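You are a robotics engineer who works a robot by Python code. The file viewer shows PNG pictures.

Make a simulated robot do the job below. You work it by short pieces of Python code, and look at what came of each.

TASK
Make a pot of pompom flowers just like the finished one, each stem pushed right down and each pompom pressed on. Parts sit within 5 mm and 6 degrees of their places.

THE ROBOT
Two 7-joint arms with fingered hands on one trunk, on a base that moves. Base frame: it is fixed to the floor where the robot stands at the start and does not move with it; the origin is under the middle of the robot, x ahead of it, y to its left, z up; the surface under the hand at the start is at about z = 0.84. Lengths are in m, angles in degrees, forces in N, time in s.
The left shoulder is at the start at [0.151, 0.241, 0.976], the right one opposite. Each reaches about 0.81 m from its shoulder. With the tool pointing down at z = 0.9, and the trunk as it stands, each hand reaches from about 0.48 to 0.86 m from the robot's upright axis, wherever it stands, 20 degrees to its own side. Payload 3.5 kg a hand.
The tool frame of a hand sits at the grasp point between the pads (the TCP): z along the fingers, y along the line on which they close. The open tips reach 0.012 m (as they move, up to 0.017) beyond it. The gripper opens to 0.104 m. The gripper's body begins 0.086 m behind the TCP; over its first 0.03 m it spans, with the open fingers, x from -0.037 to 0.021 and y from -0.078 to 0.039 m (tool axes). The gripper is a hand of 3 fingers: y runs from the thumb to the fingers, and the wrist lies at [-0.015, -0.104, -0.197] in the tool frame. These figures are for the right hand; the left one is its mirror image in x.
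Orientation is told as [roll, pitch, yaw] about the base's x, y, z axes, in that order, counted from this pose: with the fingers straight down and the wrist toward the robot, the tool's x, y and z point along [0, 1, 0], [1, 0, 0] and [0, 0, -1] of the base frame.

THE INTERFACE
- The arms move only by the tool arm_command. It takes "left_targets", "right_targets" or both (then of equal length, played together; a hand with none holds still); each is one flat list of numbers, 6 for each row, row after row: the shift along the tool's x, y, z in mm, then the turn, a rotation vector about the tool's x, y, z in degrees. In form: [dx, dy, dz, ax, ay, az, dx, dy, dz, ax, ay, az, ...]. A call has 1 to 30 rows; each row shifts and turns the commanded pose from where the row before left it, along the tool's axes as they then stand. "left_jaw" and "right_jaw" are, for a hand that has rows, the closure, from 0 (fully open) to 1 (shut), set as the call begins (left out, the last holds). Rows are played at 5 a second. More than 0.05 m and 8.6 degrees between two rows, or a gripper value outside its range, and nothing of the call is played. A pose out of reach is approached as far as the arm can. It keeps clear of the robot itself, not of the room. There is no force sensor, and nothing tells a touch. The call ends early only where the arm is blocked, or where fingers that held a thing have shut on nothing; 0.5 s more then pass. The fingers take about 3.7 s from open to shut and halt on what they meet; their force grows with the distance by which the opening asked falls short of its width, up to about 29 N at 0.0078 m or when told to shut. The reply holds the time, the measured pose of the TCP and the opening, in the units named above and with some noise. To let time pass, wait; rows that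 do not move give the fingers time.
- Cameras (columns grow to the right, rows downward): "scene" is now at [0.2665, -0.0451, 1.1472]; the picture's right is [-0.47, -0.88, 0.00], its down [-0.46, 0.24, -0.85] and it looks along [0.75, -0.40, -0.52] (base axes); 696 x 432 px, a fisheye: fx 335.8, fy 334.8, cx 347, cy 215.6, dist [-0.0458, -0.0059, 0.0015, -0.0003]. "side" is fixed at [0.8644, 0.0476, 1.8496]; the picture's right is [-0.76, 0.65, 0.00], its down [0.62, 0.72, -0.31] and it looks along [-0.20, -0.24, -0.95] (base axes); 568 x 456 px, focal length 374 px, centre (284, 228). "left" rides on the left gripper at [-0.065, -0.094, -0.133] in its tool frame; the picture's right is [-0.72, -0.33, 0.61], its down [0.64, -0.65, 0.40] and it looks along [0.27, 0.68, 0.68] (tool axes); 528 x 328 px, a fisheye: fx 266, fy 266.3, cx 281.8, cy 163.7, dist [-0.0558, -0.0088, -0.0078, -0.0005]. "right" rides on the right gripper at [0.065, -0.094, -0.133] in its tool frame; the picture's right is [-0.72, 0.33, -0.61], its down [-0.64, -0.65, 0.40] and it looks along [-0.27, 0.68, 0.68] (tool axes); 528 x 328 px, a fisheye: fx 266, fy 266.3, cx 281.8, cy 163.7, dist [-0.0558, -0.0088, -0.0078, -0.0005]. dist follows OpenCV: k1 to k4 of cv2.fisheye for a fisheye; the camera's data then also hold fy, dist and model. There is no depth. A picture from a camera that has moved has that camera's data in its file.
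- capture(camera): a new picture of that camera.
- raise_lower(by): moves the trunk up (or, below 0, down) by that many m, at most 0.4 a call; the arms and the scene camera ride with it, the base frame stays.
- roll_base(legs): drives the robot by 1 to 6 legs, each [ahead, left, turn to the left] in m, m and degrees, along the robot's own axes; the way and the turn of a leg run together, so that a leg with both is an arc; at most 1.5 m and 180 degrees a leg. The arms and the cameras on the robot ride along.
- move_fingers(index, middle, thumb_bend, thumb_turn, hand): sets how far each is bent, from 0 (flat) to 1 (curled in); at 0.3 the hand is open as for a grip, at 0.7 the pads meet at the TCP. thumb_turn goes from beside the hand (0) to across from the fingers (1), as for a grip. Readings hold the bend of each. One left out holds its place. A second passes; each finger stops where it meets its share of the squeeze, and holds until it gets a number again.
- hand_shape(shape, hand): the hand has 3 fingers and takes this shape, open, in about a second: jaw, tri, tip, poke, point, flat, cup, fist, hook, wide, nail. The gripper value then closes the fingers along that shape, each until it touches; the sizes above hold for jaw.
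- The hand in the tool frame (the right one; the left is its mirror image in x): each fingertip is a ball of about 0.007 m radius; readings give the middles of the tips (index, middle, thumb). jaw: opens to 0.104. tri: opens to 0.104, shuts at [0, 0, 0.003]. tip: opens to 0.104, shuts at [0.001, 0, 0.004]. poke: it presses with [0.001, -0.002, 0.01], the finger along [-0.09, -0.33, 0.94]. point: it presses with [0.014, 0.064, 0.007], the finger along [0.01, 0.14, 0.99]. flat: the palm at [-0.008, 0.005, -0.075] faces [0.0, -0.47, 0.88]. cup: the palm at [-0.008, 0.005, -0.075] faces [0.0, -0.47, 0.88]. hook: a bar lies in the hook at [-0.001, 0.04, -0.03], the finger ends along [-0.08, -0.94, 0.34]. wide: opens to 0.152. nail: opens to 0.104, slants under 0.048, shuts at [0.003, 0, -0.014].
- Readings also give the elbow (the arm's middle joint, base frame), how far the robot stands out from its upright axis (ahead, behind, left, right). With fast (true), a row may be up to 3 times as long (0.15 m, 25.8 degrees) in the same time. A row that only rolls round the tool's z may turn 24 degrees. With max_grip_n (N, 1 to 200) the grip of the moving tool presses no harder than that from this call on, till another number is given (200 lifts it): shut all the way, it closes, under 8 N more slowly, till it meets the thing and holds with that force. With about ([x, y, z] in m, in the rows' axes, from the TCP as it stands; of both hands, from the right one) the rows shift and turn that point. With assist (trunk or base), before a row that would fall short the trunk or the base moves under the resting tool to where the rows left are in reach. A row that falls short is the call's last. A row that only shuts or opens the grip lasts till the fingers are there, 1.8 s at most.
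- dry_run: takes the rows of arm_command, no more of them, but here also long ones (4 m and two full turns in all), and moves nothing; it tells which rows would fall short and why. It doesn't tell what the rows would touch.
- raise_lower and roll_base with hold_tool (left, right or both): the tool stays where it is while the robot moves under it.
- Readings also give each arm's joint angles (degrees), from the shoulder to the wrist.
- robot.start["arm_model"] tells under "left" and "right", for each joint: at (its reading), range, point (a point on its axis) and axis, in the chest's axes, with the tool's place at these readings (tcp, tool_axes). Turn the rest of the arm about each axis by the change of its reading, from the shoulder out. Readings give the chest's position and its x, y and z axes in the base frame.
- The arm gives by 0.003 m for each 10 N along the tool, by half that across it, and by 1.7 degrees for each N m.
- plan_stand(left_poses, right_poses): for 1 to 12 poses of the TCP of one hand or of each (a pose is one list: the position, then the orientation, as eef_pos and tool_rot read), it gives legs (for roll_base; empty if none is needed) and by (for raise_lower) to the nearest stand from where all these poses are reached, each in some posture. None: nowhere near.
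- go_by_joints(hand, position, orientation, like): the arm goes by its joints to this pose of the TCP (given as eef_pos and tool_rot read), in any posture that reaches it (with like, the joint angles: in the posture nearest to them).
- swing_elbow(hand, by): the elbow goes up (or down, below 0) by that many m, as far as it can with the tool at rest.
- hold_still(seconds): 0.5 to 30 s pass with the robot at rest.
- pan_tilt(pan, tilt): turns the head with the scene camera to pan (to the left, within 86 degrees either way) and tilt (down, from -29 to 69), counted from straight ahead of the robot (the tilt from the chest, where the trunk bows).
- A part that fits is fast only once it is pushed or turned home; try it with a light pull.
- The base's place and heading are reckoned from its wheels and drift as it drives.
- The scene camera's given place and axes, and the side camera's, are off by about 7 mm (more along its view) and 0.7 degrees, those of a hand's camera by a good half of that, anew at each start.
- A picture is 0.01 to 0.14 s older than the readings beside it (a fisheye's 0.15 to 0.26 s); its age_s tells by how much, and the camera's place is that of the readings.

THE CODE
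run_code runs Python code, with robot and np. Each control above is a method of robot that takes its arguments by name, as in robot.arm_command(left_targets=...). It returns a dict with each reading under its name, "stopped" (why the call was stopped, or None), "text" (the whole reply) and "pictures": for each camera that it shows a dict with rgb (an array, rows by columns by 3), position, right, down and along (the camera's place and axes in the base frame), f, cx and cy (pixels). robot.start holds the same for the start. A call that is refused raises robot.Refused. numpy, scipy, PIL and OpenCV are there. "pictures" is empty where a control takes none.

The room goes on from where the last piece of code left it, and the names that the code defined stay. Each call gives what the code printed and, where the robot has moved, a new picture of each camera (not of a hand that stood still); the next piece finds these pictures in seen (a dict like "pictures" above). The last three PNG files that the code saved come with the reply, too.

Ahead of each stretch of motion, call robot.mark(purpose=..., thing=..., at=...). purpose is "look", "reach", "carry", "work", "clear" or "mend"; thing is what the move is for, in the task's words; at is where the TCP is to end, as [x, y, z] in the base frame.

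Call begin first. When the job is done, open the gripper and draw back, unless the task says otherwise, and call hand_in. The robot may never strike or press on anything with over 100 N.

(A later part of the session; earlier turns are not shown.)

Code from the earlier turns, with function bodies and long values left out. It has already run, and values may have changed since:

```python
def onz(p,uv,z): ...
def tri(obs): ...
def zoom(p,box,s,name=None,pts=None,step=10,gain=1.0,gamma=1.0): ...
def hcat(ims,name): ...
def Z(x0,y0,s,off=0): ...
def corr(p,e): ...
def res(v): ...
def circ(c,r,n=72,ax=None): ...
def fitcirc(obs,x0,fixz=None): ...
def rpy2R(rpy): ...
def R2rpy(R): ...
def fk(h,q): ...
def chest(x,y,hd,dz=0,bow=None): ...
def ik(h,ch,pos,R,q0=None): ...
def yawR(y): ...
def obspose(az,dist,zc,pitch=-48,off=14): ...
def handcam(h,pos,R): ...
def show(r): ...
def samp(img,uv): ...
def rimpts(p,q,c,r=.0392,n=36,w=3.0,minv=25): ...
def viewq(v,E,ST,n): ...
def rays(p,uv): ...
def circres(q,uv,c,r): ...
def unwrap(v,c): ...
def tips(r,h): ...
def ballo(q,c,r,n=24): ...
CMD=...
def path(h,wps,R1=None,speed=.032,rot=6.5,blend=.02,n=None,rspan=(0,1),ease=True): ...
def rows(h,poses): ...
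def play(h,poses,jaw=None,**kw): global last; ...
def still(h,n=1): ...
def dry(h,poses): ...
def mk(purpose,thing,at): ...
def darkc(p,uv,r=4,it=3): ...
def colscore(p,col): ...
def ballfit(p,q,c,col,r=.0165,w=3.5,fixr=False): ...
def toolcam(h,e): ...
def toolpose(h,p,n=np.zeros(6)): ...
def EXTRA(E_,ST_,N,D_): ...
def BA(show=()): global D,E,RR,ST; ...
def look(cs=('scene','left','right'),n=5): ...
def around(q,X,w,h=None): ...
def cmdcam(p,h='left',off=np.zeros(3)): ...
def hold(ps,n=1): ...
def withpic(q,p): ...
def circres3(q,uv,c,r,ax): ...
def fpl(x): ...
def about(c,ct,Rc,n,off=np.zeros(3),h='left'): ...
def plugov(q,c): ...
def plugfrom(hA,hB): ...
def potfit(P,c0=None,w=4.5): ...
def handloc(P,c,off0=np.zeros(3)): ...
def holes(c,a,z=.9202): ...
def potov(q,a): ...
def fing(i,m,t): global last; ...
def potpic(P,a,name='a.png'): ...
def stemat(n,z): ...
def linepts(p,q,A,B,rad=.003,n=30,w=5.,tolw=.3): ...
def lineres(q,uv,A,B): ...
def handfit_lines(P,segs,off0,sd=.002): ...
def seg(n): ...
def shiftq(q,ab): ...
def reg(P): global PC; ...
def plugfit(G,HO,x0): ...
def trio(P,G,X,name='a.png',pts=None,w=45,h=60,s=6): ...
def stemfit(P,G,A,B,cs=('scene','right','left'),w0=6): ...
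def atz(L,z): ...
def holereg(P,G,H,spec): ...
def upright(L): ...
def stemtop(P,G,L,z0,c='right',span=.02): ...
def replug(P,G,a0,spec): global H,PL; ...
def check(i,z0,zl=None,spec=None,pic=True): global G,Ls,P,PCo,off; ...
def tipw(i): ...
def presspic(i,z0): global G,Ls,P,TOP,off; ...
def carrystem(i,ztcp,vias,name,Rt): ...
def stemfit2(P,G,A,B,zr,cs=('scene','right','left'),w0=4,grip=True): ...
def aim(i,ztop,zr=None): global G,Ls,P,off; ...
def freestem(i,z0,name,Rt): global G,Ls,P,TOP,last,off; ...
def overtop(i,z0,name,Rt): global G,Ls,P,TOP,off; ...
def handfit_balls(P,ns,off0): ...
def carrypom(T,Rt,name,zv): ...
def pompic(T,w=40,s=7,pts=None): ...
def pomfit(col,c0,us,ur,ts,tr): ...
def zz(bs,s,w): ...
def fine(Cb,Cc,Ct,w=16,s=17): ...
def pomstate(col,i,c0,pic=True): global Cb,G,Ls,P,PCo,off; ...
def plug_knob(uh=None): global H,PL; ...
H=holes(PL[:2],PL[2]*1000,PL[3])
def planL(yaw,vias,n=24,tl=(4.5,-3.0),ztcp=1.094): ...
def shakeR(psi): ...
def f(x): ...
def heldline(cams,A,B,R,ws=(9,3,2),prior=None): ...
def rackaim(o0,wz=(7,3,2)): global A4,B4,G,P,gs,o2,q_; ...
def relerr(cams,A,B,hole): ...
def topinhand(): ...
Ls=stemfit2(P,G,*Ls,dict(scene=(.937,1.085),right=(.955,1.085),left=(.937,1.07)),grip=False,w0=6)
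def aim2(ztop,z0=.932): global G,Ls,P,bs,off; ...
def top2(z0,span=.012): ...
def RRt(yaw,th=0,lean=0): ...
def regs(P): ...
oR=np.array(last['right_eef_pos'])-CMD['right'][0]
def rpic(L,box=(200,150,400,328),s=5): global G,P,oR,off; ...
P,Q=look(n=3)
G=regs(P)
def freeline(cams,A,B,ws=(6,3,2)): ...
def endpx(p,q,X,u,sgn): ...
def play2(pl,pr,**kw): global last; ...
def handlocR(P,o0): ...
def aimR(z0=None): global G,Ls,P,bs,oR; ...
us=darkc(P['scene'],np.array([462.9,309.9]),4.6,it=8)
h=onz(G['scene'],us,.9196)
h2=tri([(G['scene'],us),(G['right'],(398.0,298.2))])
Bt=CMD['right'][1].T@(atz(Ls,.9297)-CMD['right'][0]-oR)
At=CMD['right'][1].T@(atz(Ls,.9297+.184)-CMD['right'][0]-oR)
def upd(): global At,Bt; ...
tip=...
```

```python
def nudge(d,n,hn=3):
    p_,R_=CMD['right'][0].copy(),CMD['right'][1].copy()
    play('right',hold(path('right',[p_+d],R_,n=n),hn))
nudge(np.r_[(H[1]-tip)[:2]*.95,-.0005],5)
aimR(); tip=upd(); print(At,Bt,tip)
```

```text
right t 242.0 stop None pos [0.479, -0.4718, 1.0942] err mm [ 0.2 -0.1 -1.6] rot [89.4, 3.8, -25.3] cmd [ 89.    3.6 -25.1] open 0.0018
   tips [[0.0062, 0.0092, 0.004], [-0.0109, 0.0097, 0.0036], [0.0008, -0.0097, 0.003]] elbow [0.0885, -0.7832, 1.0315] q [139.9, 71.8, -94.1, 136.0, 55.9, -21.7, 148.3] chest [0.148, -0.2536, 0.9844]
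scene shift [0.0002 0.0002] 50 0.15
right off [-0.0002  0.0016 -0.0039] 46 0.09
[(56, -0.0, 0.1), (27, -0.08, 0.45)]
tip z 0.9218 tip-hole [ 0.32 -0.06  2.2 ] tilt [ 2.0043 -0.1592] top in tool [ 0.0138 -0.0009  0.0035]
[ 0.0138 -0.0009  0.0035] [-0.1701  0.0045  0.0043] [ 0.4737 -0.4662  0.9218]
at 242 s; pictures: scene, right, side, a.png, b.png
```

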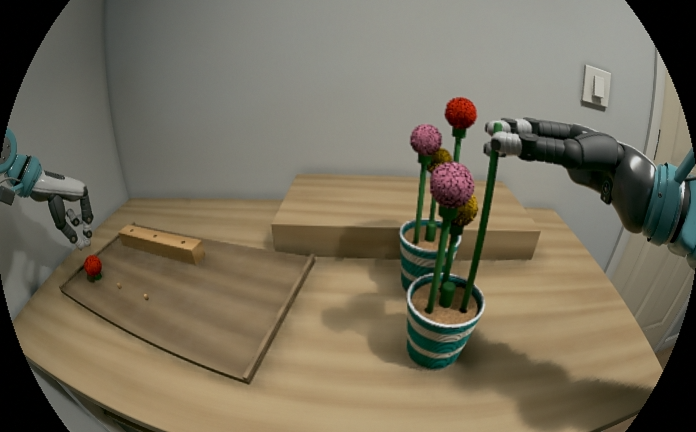

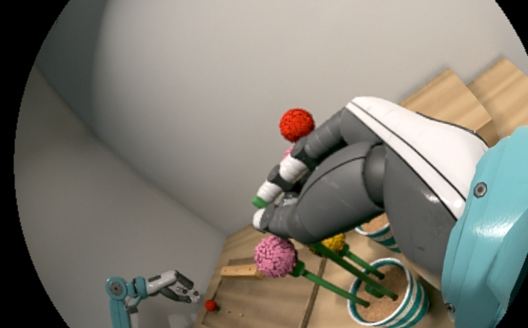

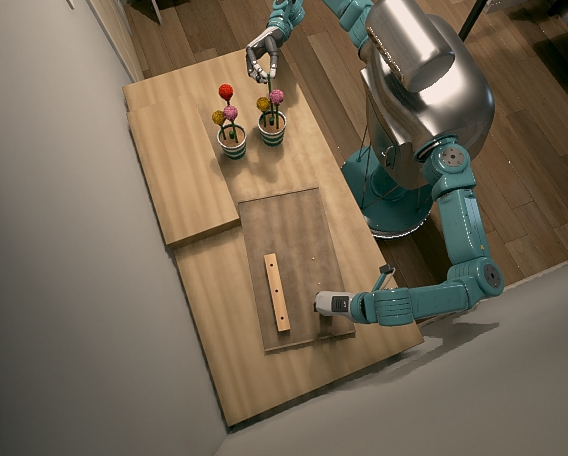

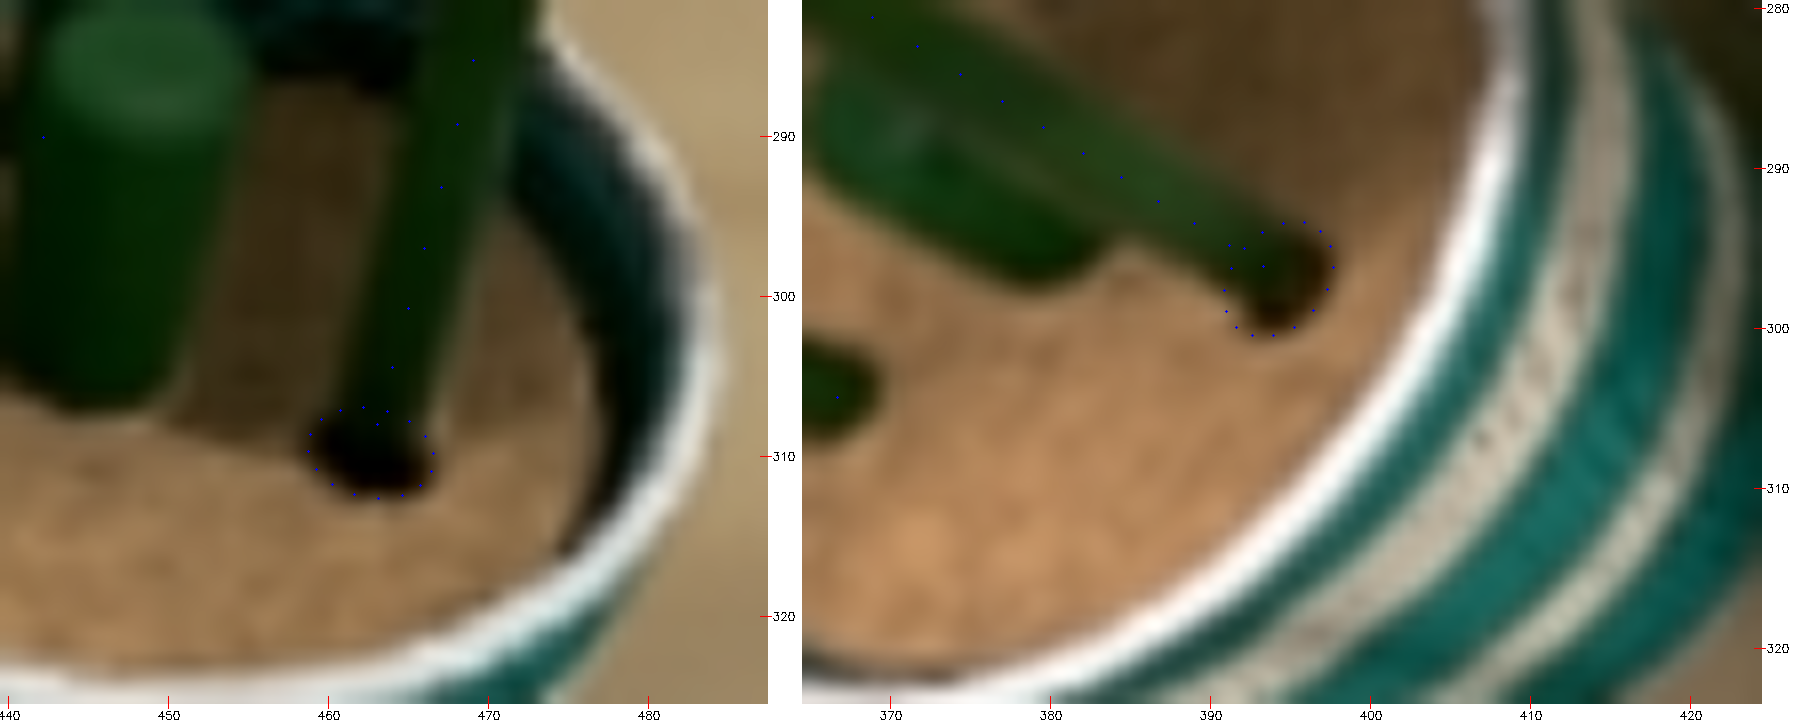

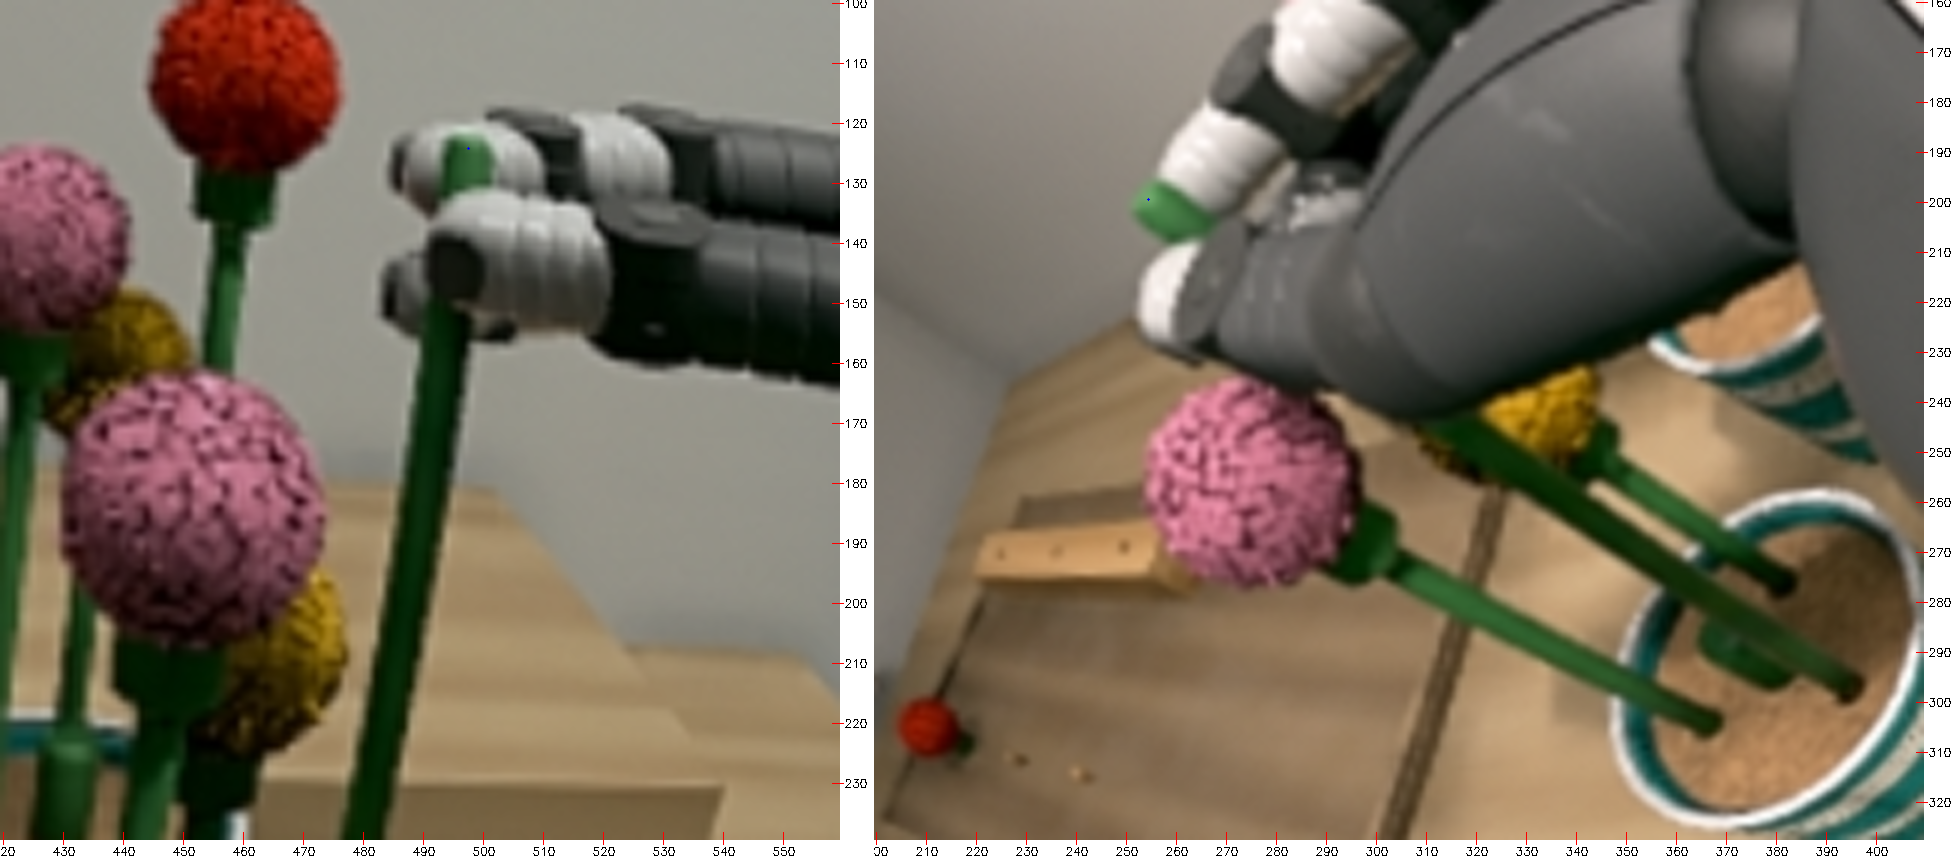

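```python
mk('work','long stem',np.r_[H[1][0],H[1][1]-.005,1.062])
nudge(np.array([-.0002,0,-.0042]),4,2)
aimR(); tip=upd(); print(At,Bt,tip)
```

```text
right t 243.3 stop None pos [0.4791, -0.4721, 1.0907] err mm [ 0.5 -0.4 -0.9] rot [89.4, 3.8, -25.3] cmd [ 89.    3.6 -25.1] open 0.0018
   tips [[0.0062, 0.0092, 0.004], [-0.0109, 0.0097, 0.0036], [0.0008, -0.0097, 0.003]] elbow [0.0904, -0.7837, 1.03] q [139.1, 72.0, -93.9, 136.3, 54.6, -21.6, 149.0] chest [0.1481, -0.2536, 0.9844]
scene shift [0.0002 0.0002] 51 0.12
right off [-0.0001  0.0016 -0.0024] 46 0.08
[(58, -0.0, 0.08), (26, -0.08, 0.43)]
tip z 0.9191 tip-hole [0.34 0.14 0.  ] tilt [ 2.048 -0.213] top in tool [ 0.0138 -0.0007  0.0036]
[ 0.0138 -0.0007  0.0036] [-0.1701  0.0045  0.0046] [ 0.4737 -0.466   0.9191]
at 243 s; pictures: scene, right, side, a.png, b.png
```

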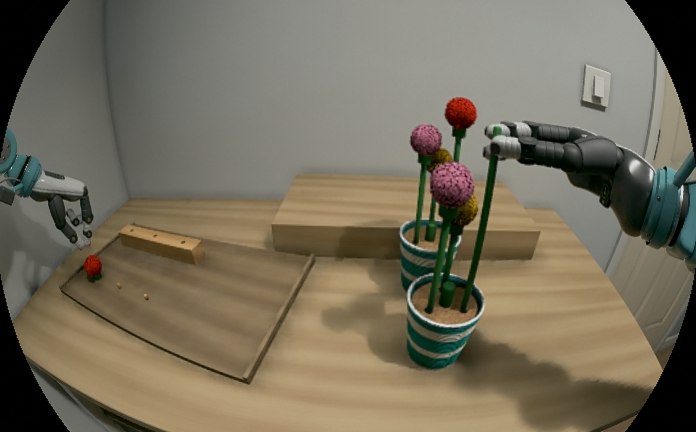

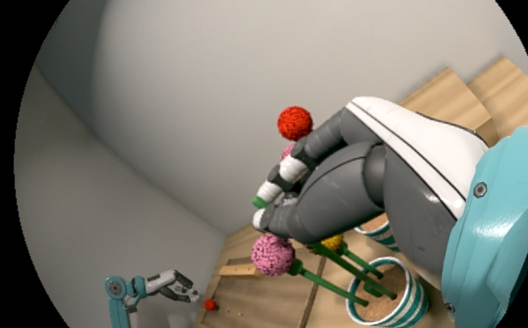

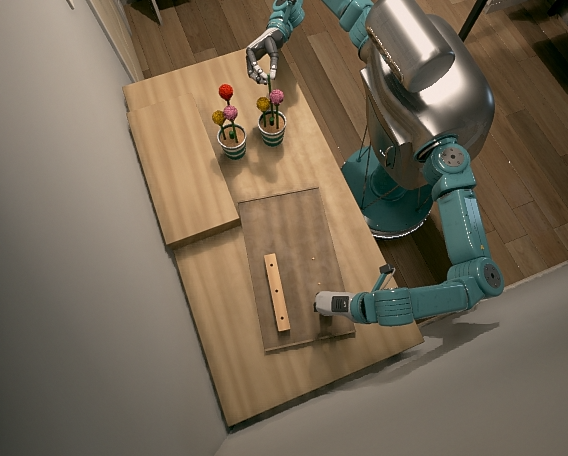

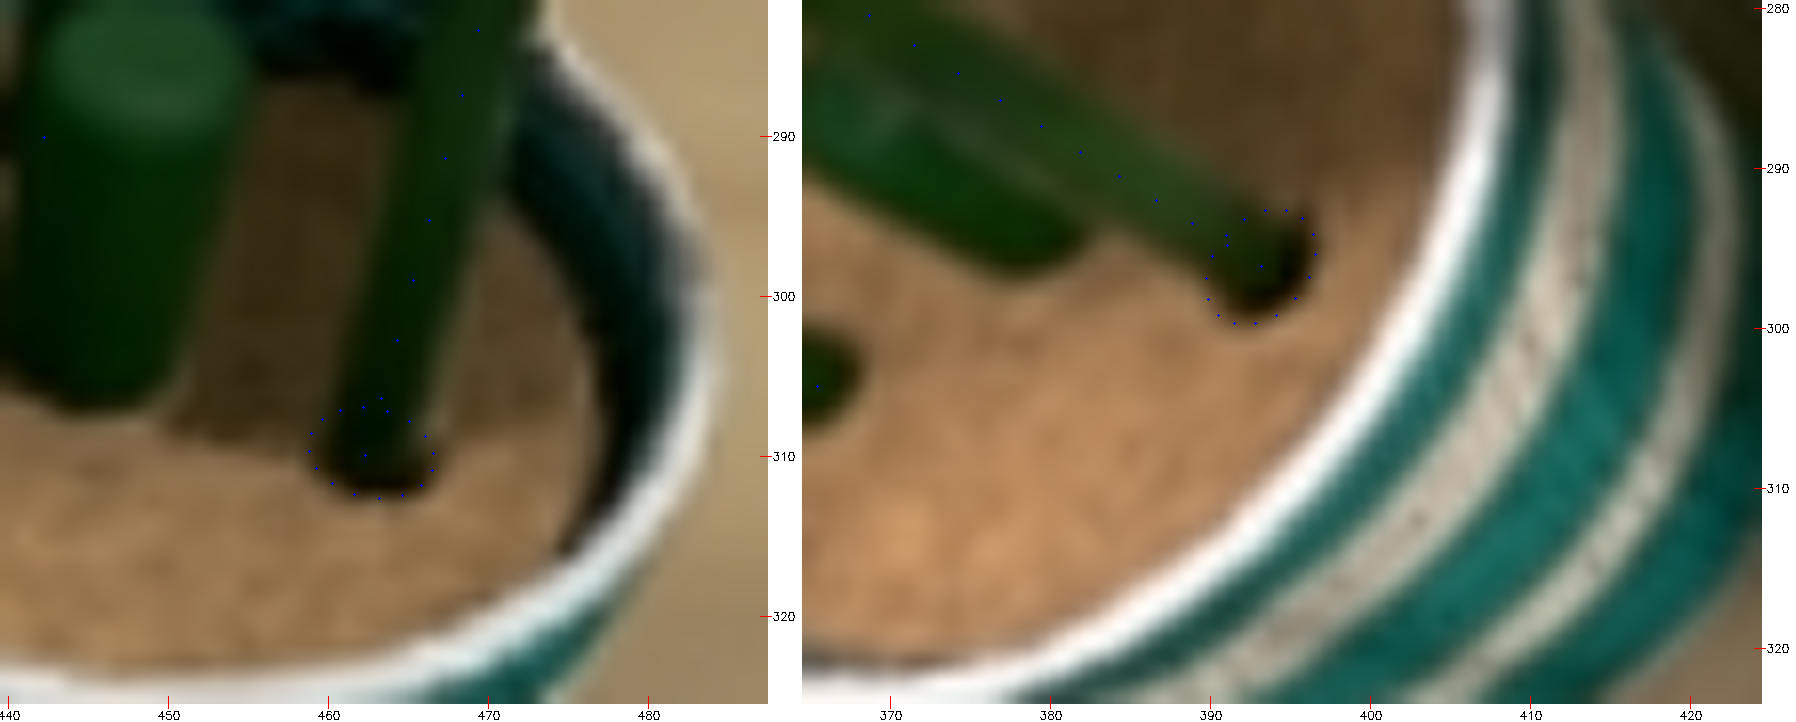

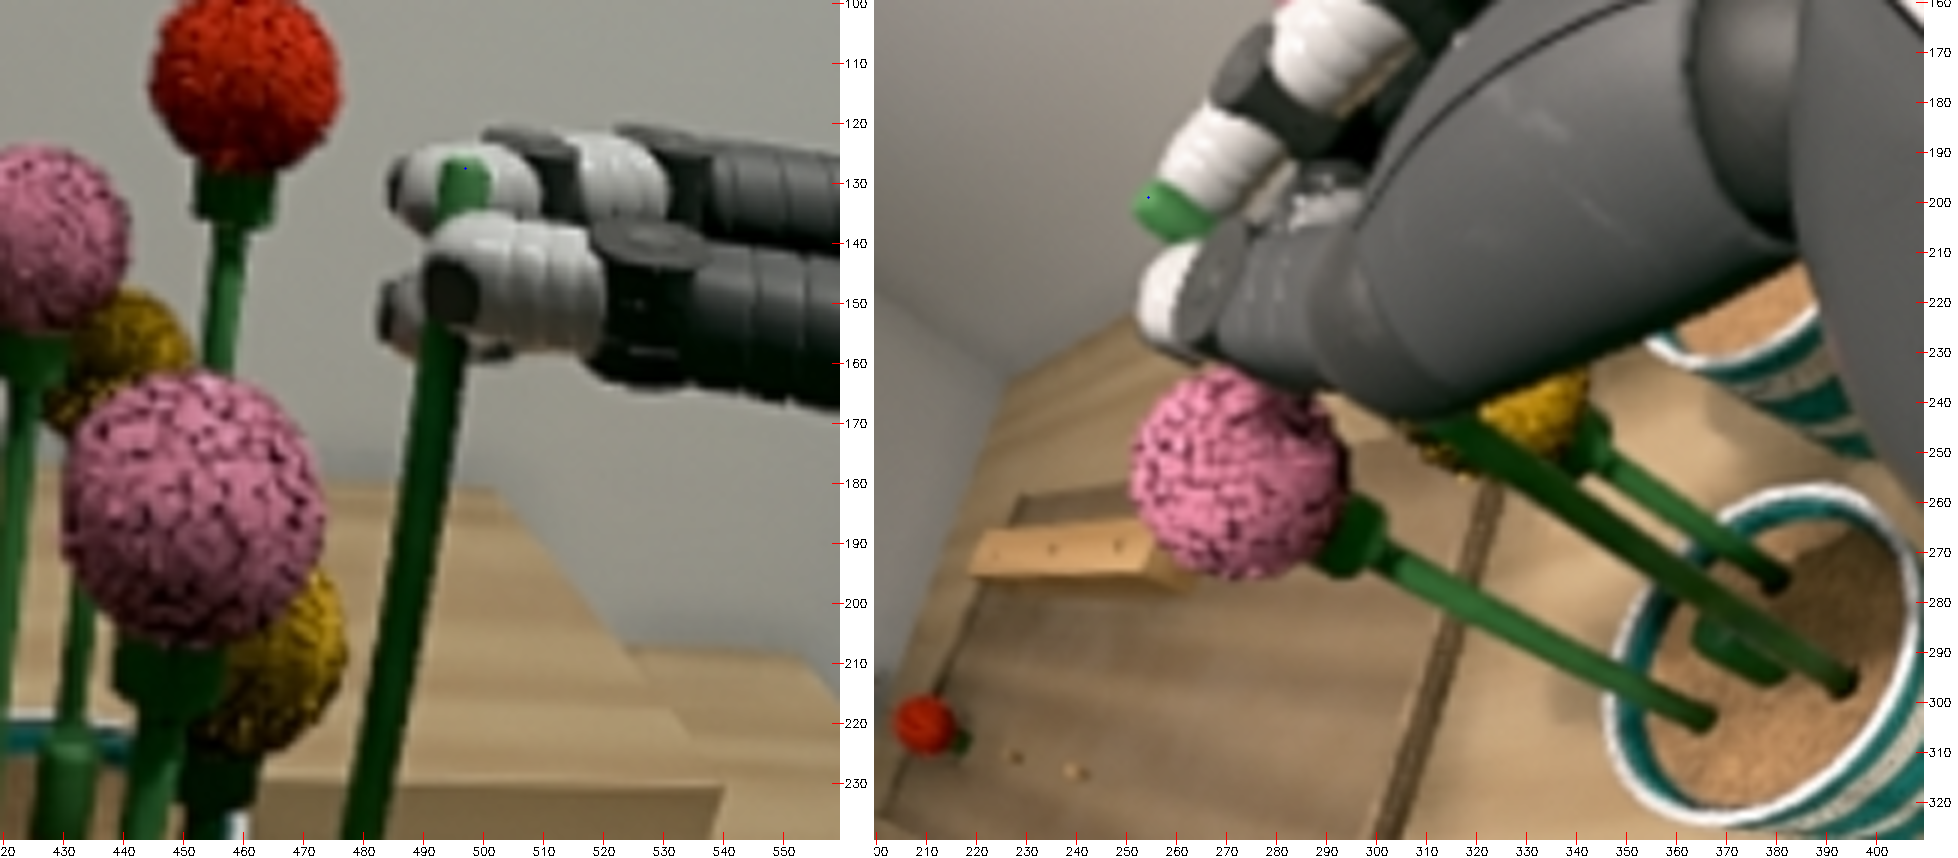

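```python
nudge(np.array([-.0003,0,-.007]),5,2)
aimR(); tip=upd(); print(At,Bt,tip)
```

```text
right t 244.8 stop None pos [0.4788, -0.4715, 1.0841] err mm [ 0.5  0.2 -0.5] rot [89.4, 3.8, -25.3] cmd [ 89.    3.6 -25.1] open 0.0018
   tips [[0.0062, 0.0092, 0.004], [-0.0109, 0.0097, 0.0036], [0.0008, -0.0097, 0.003]] elbow [0.0877, -0.7835, 1.0257] q [137.4, 72.4, -93.5, 137.0, 52.2, -21.4, 150.2] chest [0.148, -0.2536, 0.9844]
scene shift [0.0003 0.0002] 51 0.12
right off [-0.0003  0.0016 -0.0024] 47 0.09
[(56, -0.02, 0.16), (27, 0.01, 0.18)]
tip z 0.912 tip-hole [-0.15 -0.12  0.  ] tilt [ 2.0627 -0.1968] top in tool [ 0.0138 -0.0008  0.0033]
[ 0.0138 -0.0008  0.0033] [-0.1701  0.0044  0.0043] [ 0.4729 -0.4662  0.912 ]
at 245 s; pictures: scene, right, side, a.png, b.png
```

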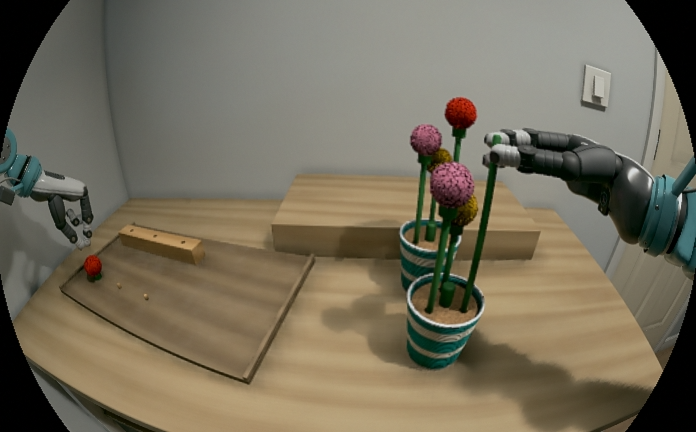

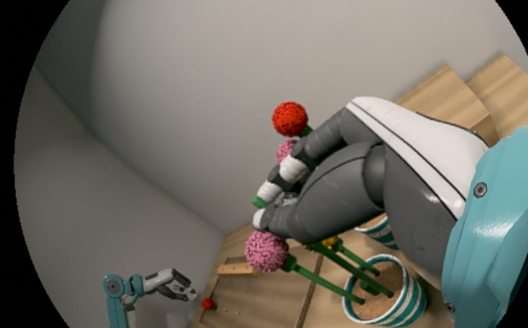

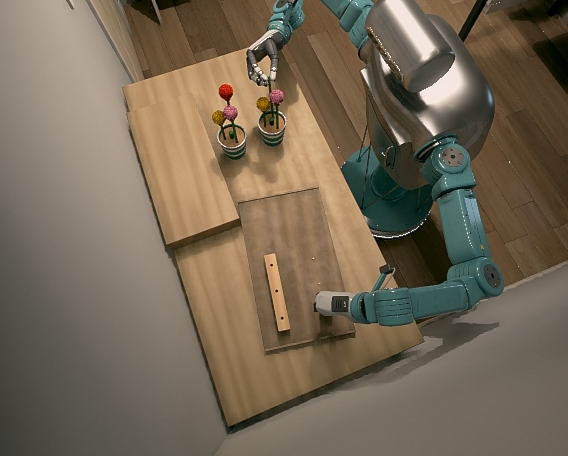

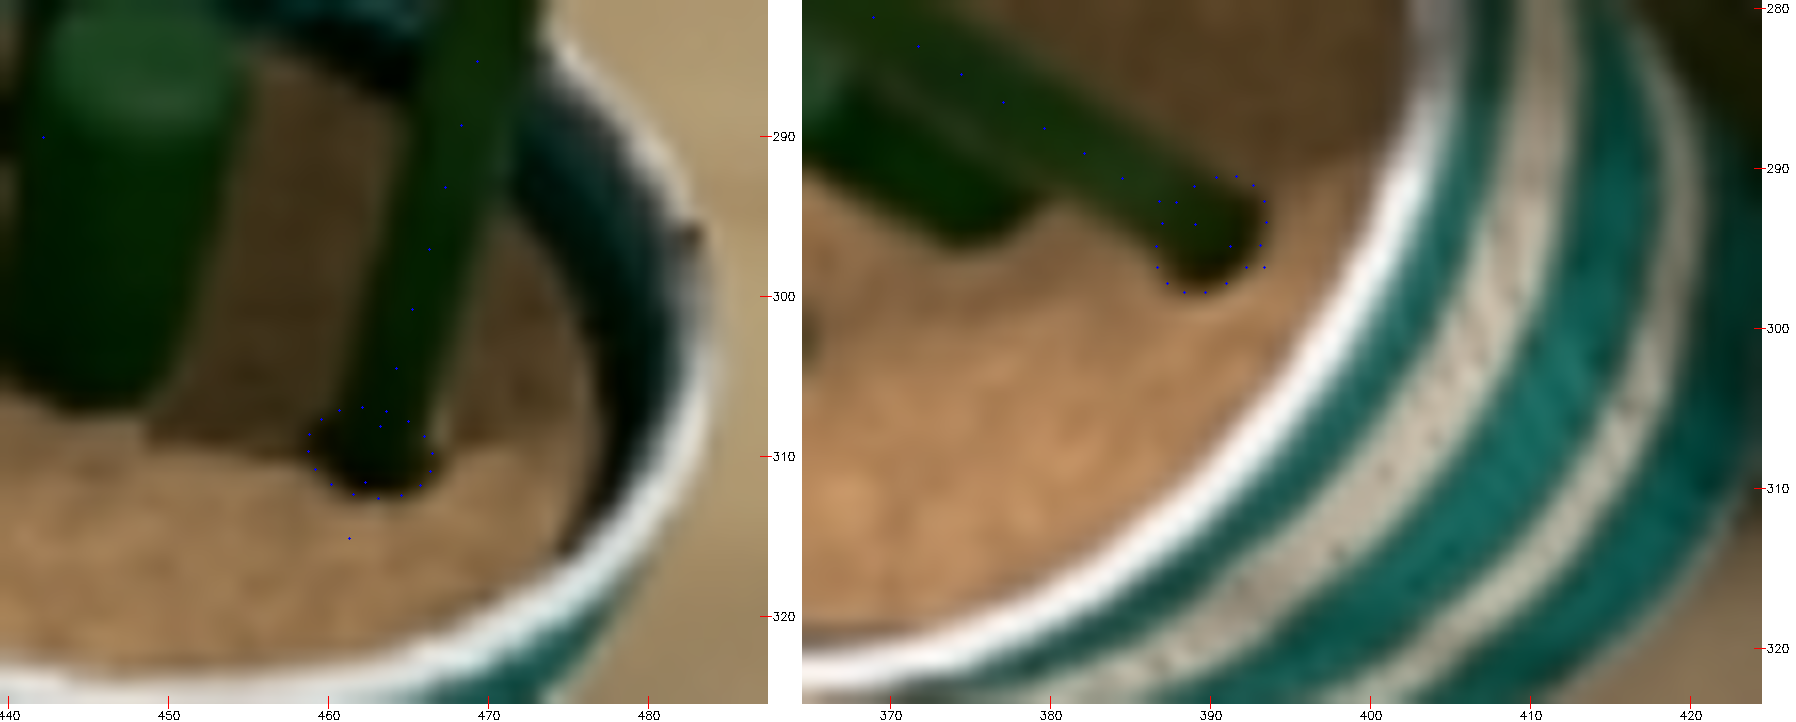

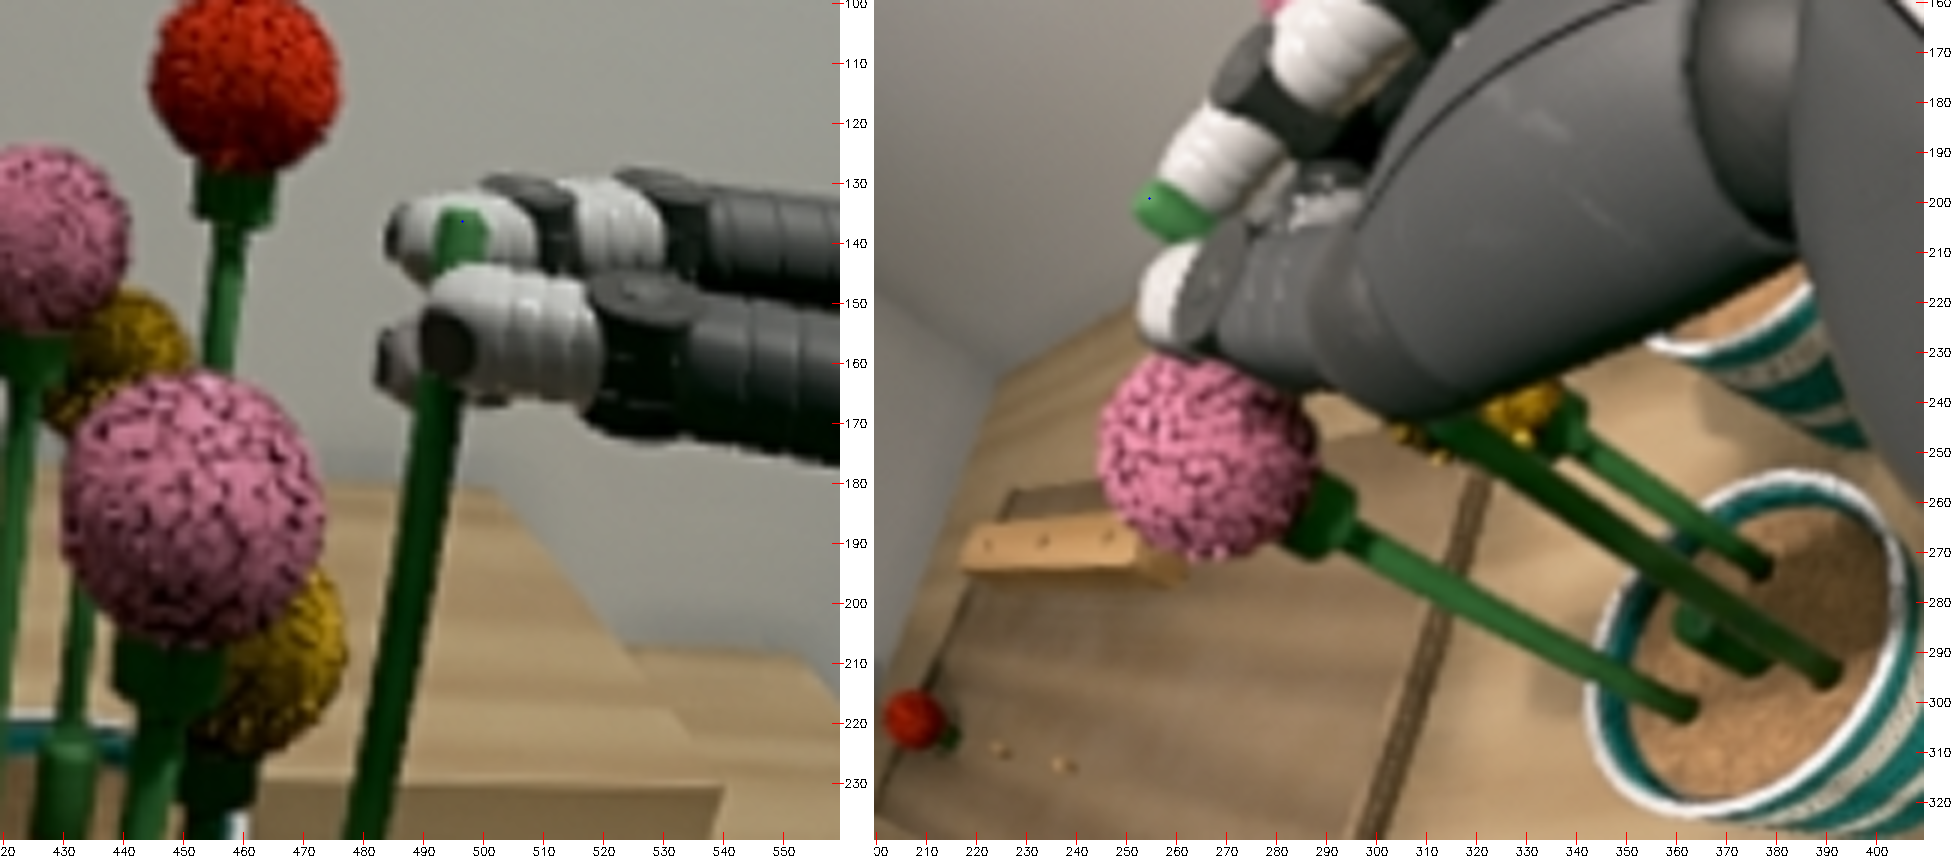

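```python
p_,R_=CMD['right'][0].copy(),CMD['right'][1].copy()
ps=[(p_-[0,0,d],R_) for d in (.001,.003,.0055)]
sv_=CMD['right']; CMD['right']=list(ps[-1]); ps+=about(tip-[0,0,.0055],np.r_[H[1][:2],.8888],upright(Ls),7,oR,'right'); CMD['right']=sv_
play('right',hold(ps,3))
aimR(); tip=upd(); print(At,Bt,tip,'top',CMD['right'][0]+oR+CMD['right'][1]@At)
```

```text
right t 247.5 stop None pos [0.4724, -0.4707, 1.0617] err mm [-0.2  0.3  0.3] rot [89.6, 1.6, -25.1] cmd [ 89.7   1.6 -25. ] open 0.0028
   tips [[0.0062, 0.0092, 0.004], [-0.0106, 0.0087, 0.0029], [0.0012, -0.0088, 0.0033]] elbow [0.0849, -0.7862, 1.0091] q [128.7, 74.5, -89.9, 140.3, 38.4, -20.7, 157.4] chest [0.148, -0.2536, 0.9844]
scene shift [0.0003 0.0001] 51 0.12
right off [-0.0007  0.0012 -0.0025] 43 0.06
[(54, 0.0, 0.11), (23, -0.01, 0.12)]
tip z 0.8888 tip-hole [-0.21 -0.6   0.  ] tilt [0.1849 0.2145] top in tool [ 0.0138 -0.0003  0.0039]
[ 0.0138 -0.0003  0.0039] [-0.1701  0.0046  0.004 ] [ 0.4731 -0.4668  0.8888] top [ 0.4737 -0.4662  1.0728]
at 248 s; pictures: scene, right, side, a.png, b.png
```

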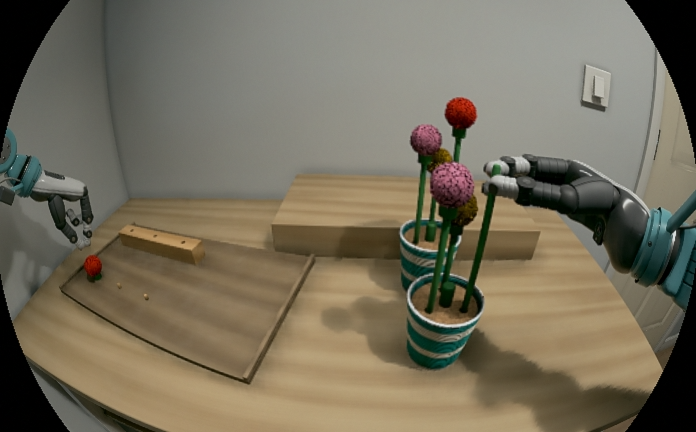

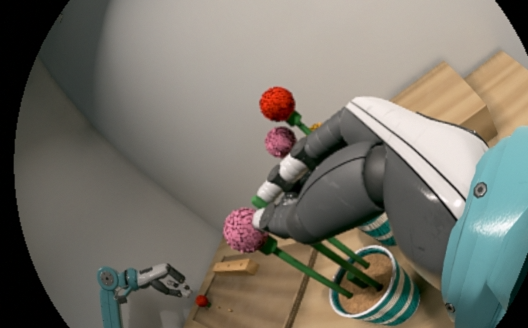

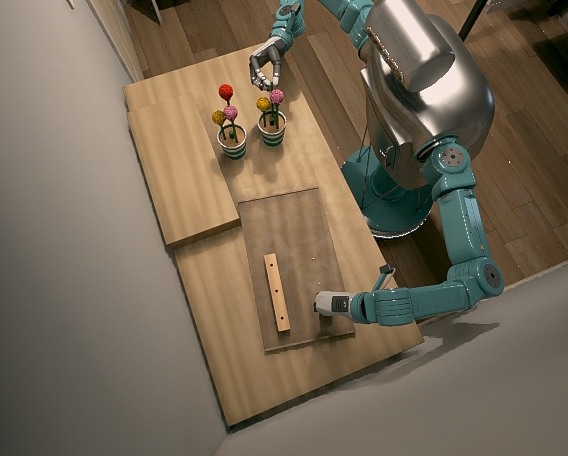

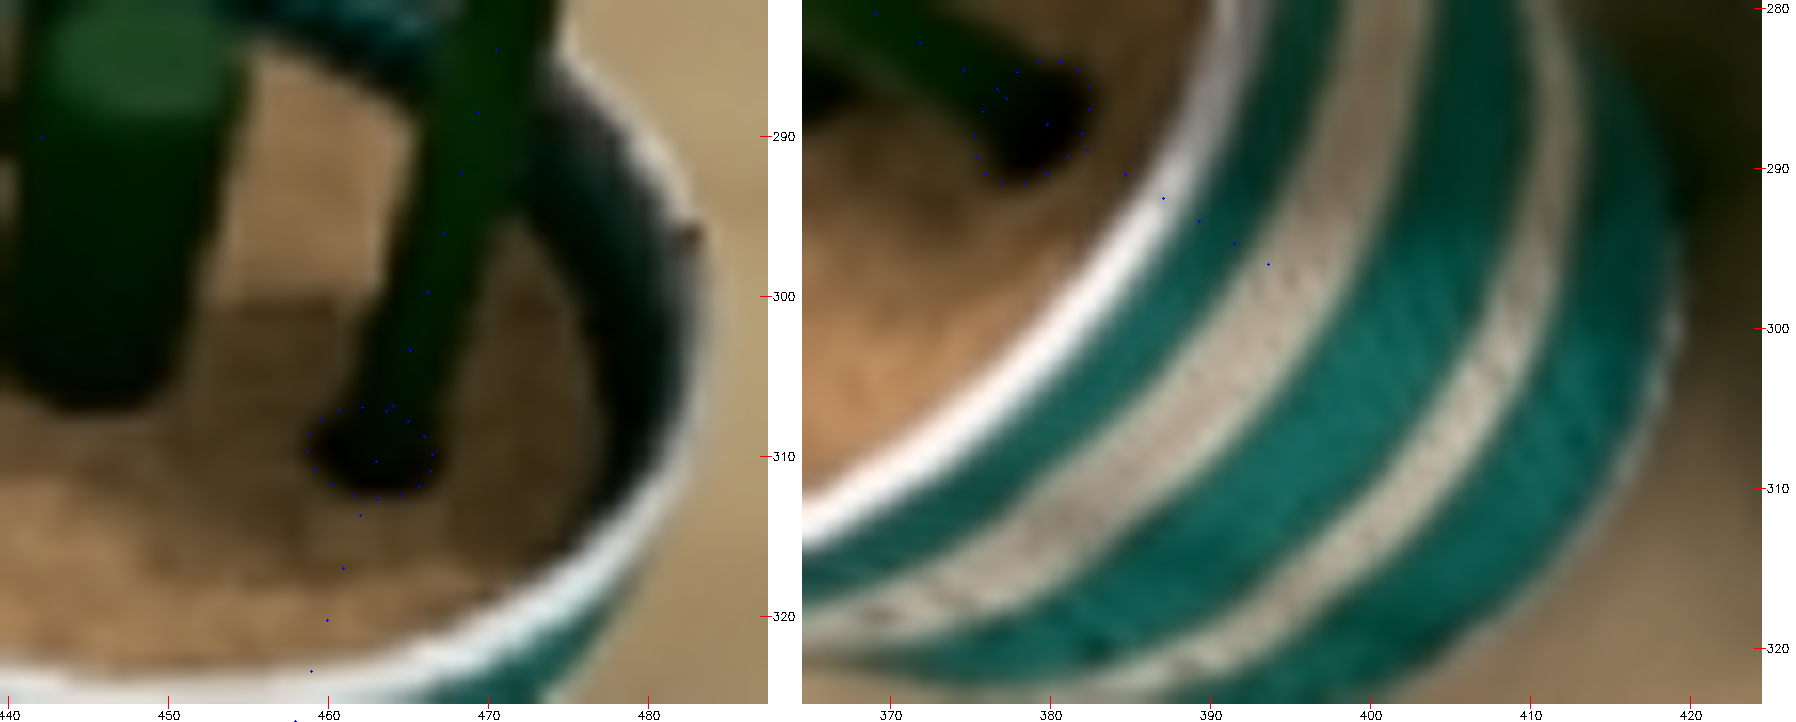

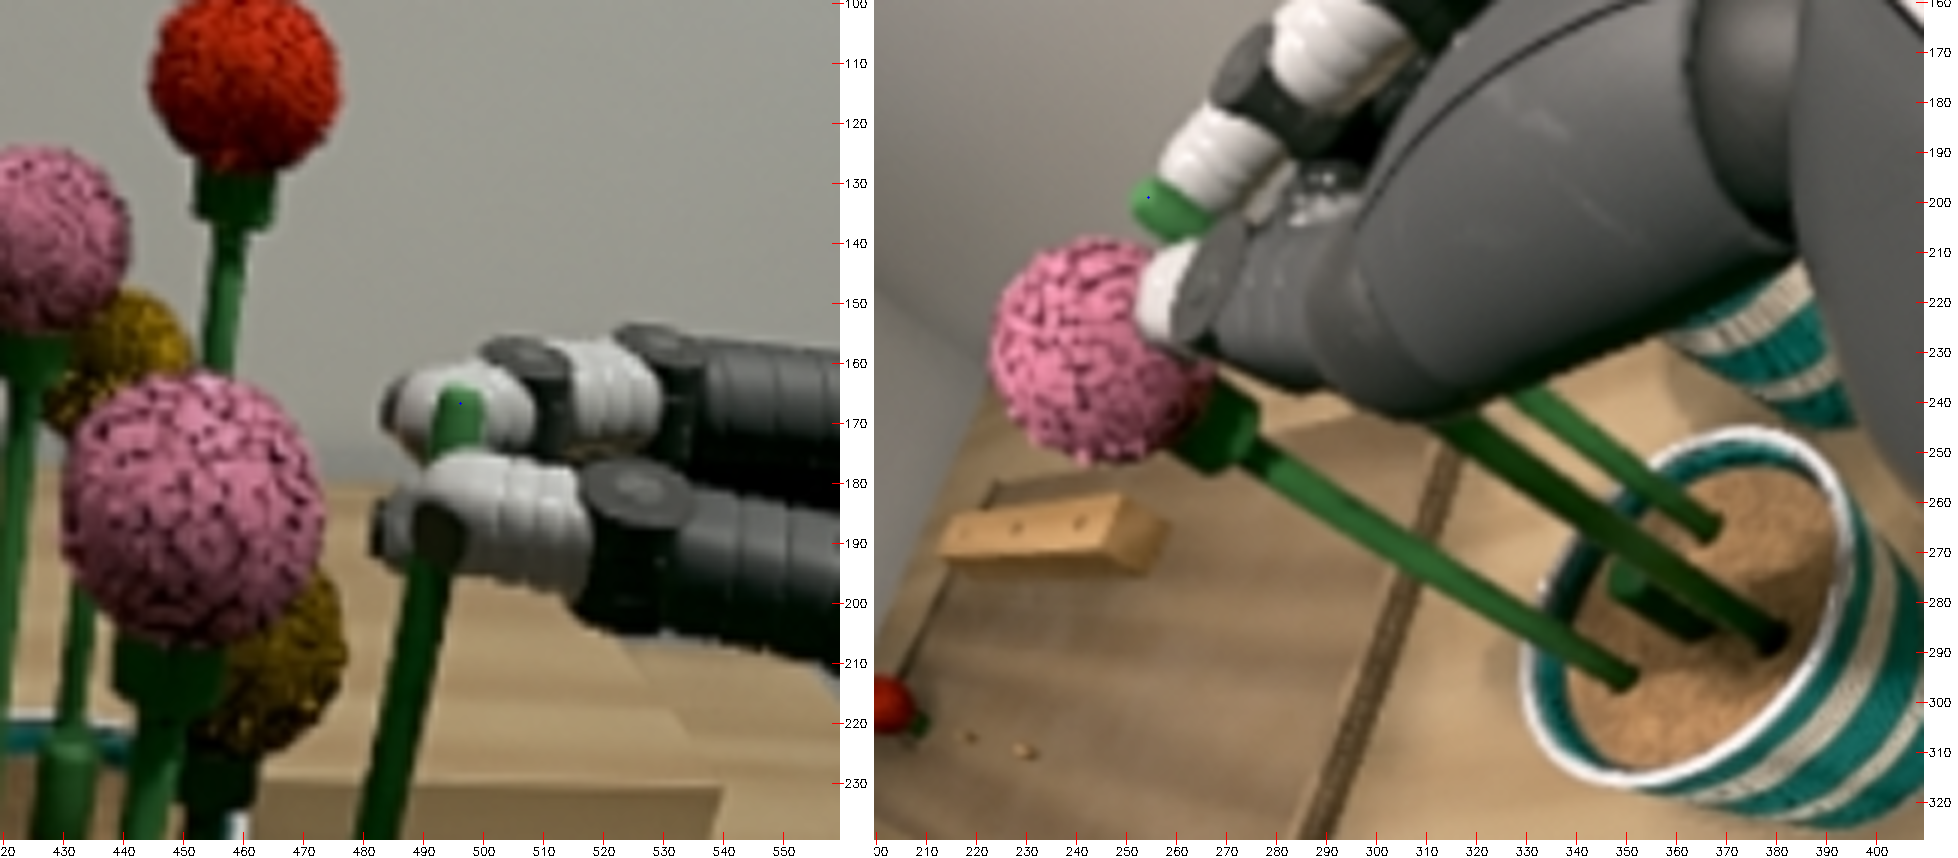

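```python
p_,RF=CMD['right'][0].copy(),CMD['right'][1].copy()
OBS=p_-RF[:,2]*.105+[0,0,-.035]
mk('clear','long stem',OBS)
play('right',[(p_+[0,0,d],RF) for d in (.0002,.0004,.0006)],jaw=.84)
aimR(); print('top in tool',RF.T@(atz(Ls,1.06)-CMD['right'][0]-oR))
```

```text
right t 249.4 stop None pos [0.4725, -0.4708, 1.0622] err mm [-0.1  0.2  0.2] rot [89.6, 1.6, -25.2] cmd [ 89.7   1.6 -25. ] open 0.0155
   tips [[0.0059, 0.0148, 0.0036], [-0.0109, 0.015, 0.0024], [-0.0003, -0.0158, 0.0032]] elbow [0.0849, -0.7862, 1.0091] q [128.9, 74.5, -90.0, 140.2, 38.8, -20.8, 157.2] chest [0.148, -0.2536, 0.9844]
scene shift [0.0003 0.0001] 51 0.12
right off [-0.0007  0.0013 -0.0034] 45 0.08
[(55, 0.02, 0.18), (23, -0.01, 0.15)]
tip z 0.8884 tip-hole [-0.25 -0.66  0.  ] tilt [-0.1686 -0.0978] top in tool [ 0.0138 -0.0009  0.0027]
top in tool [ 0.0014 -0.0005  0.0028]
at 249 s; pictures: scene, right, side, a.png, b.png
```

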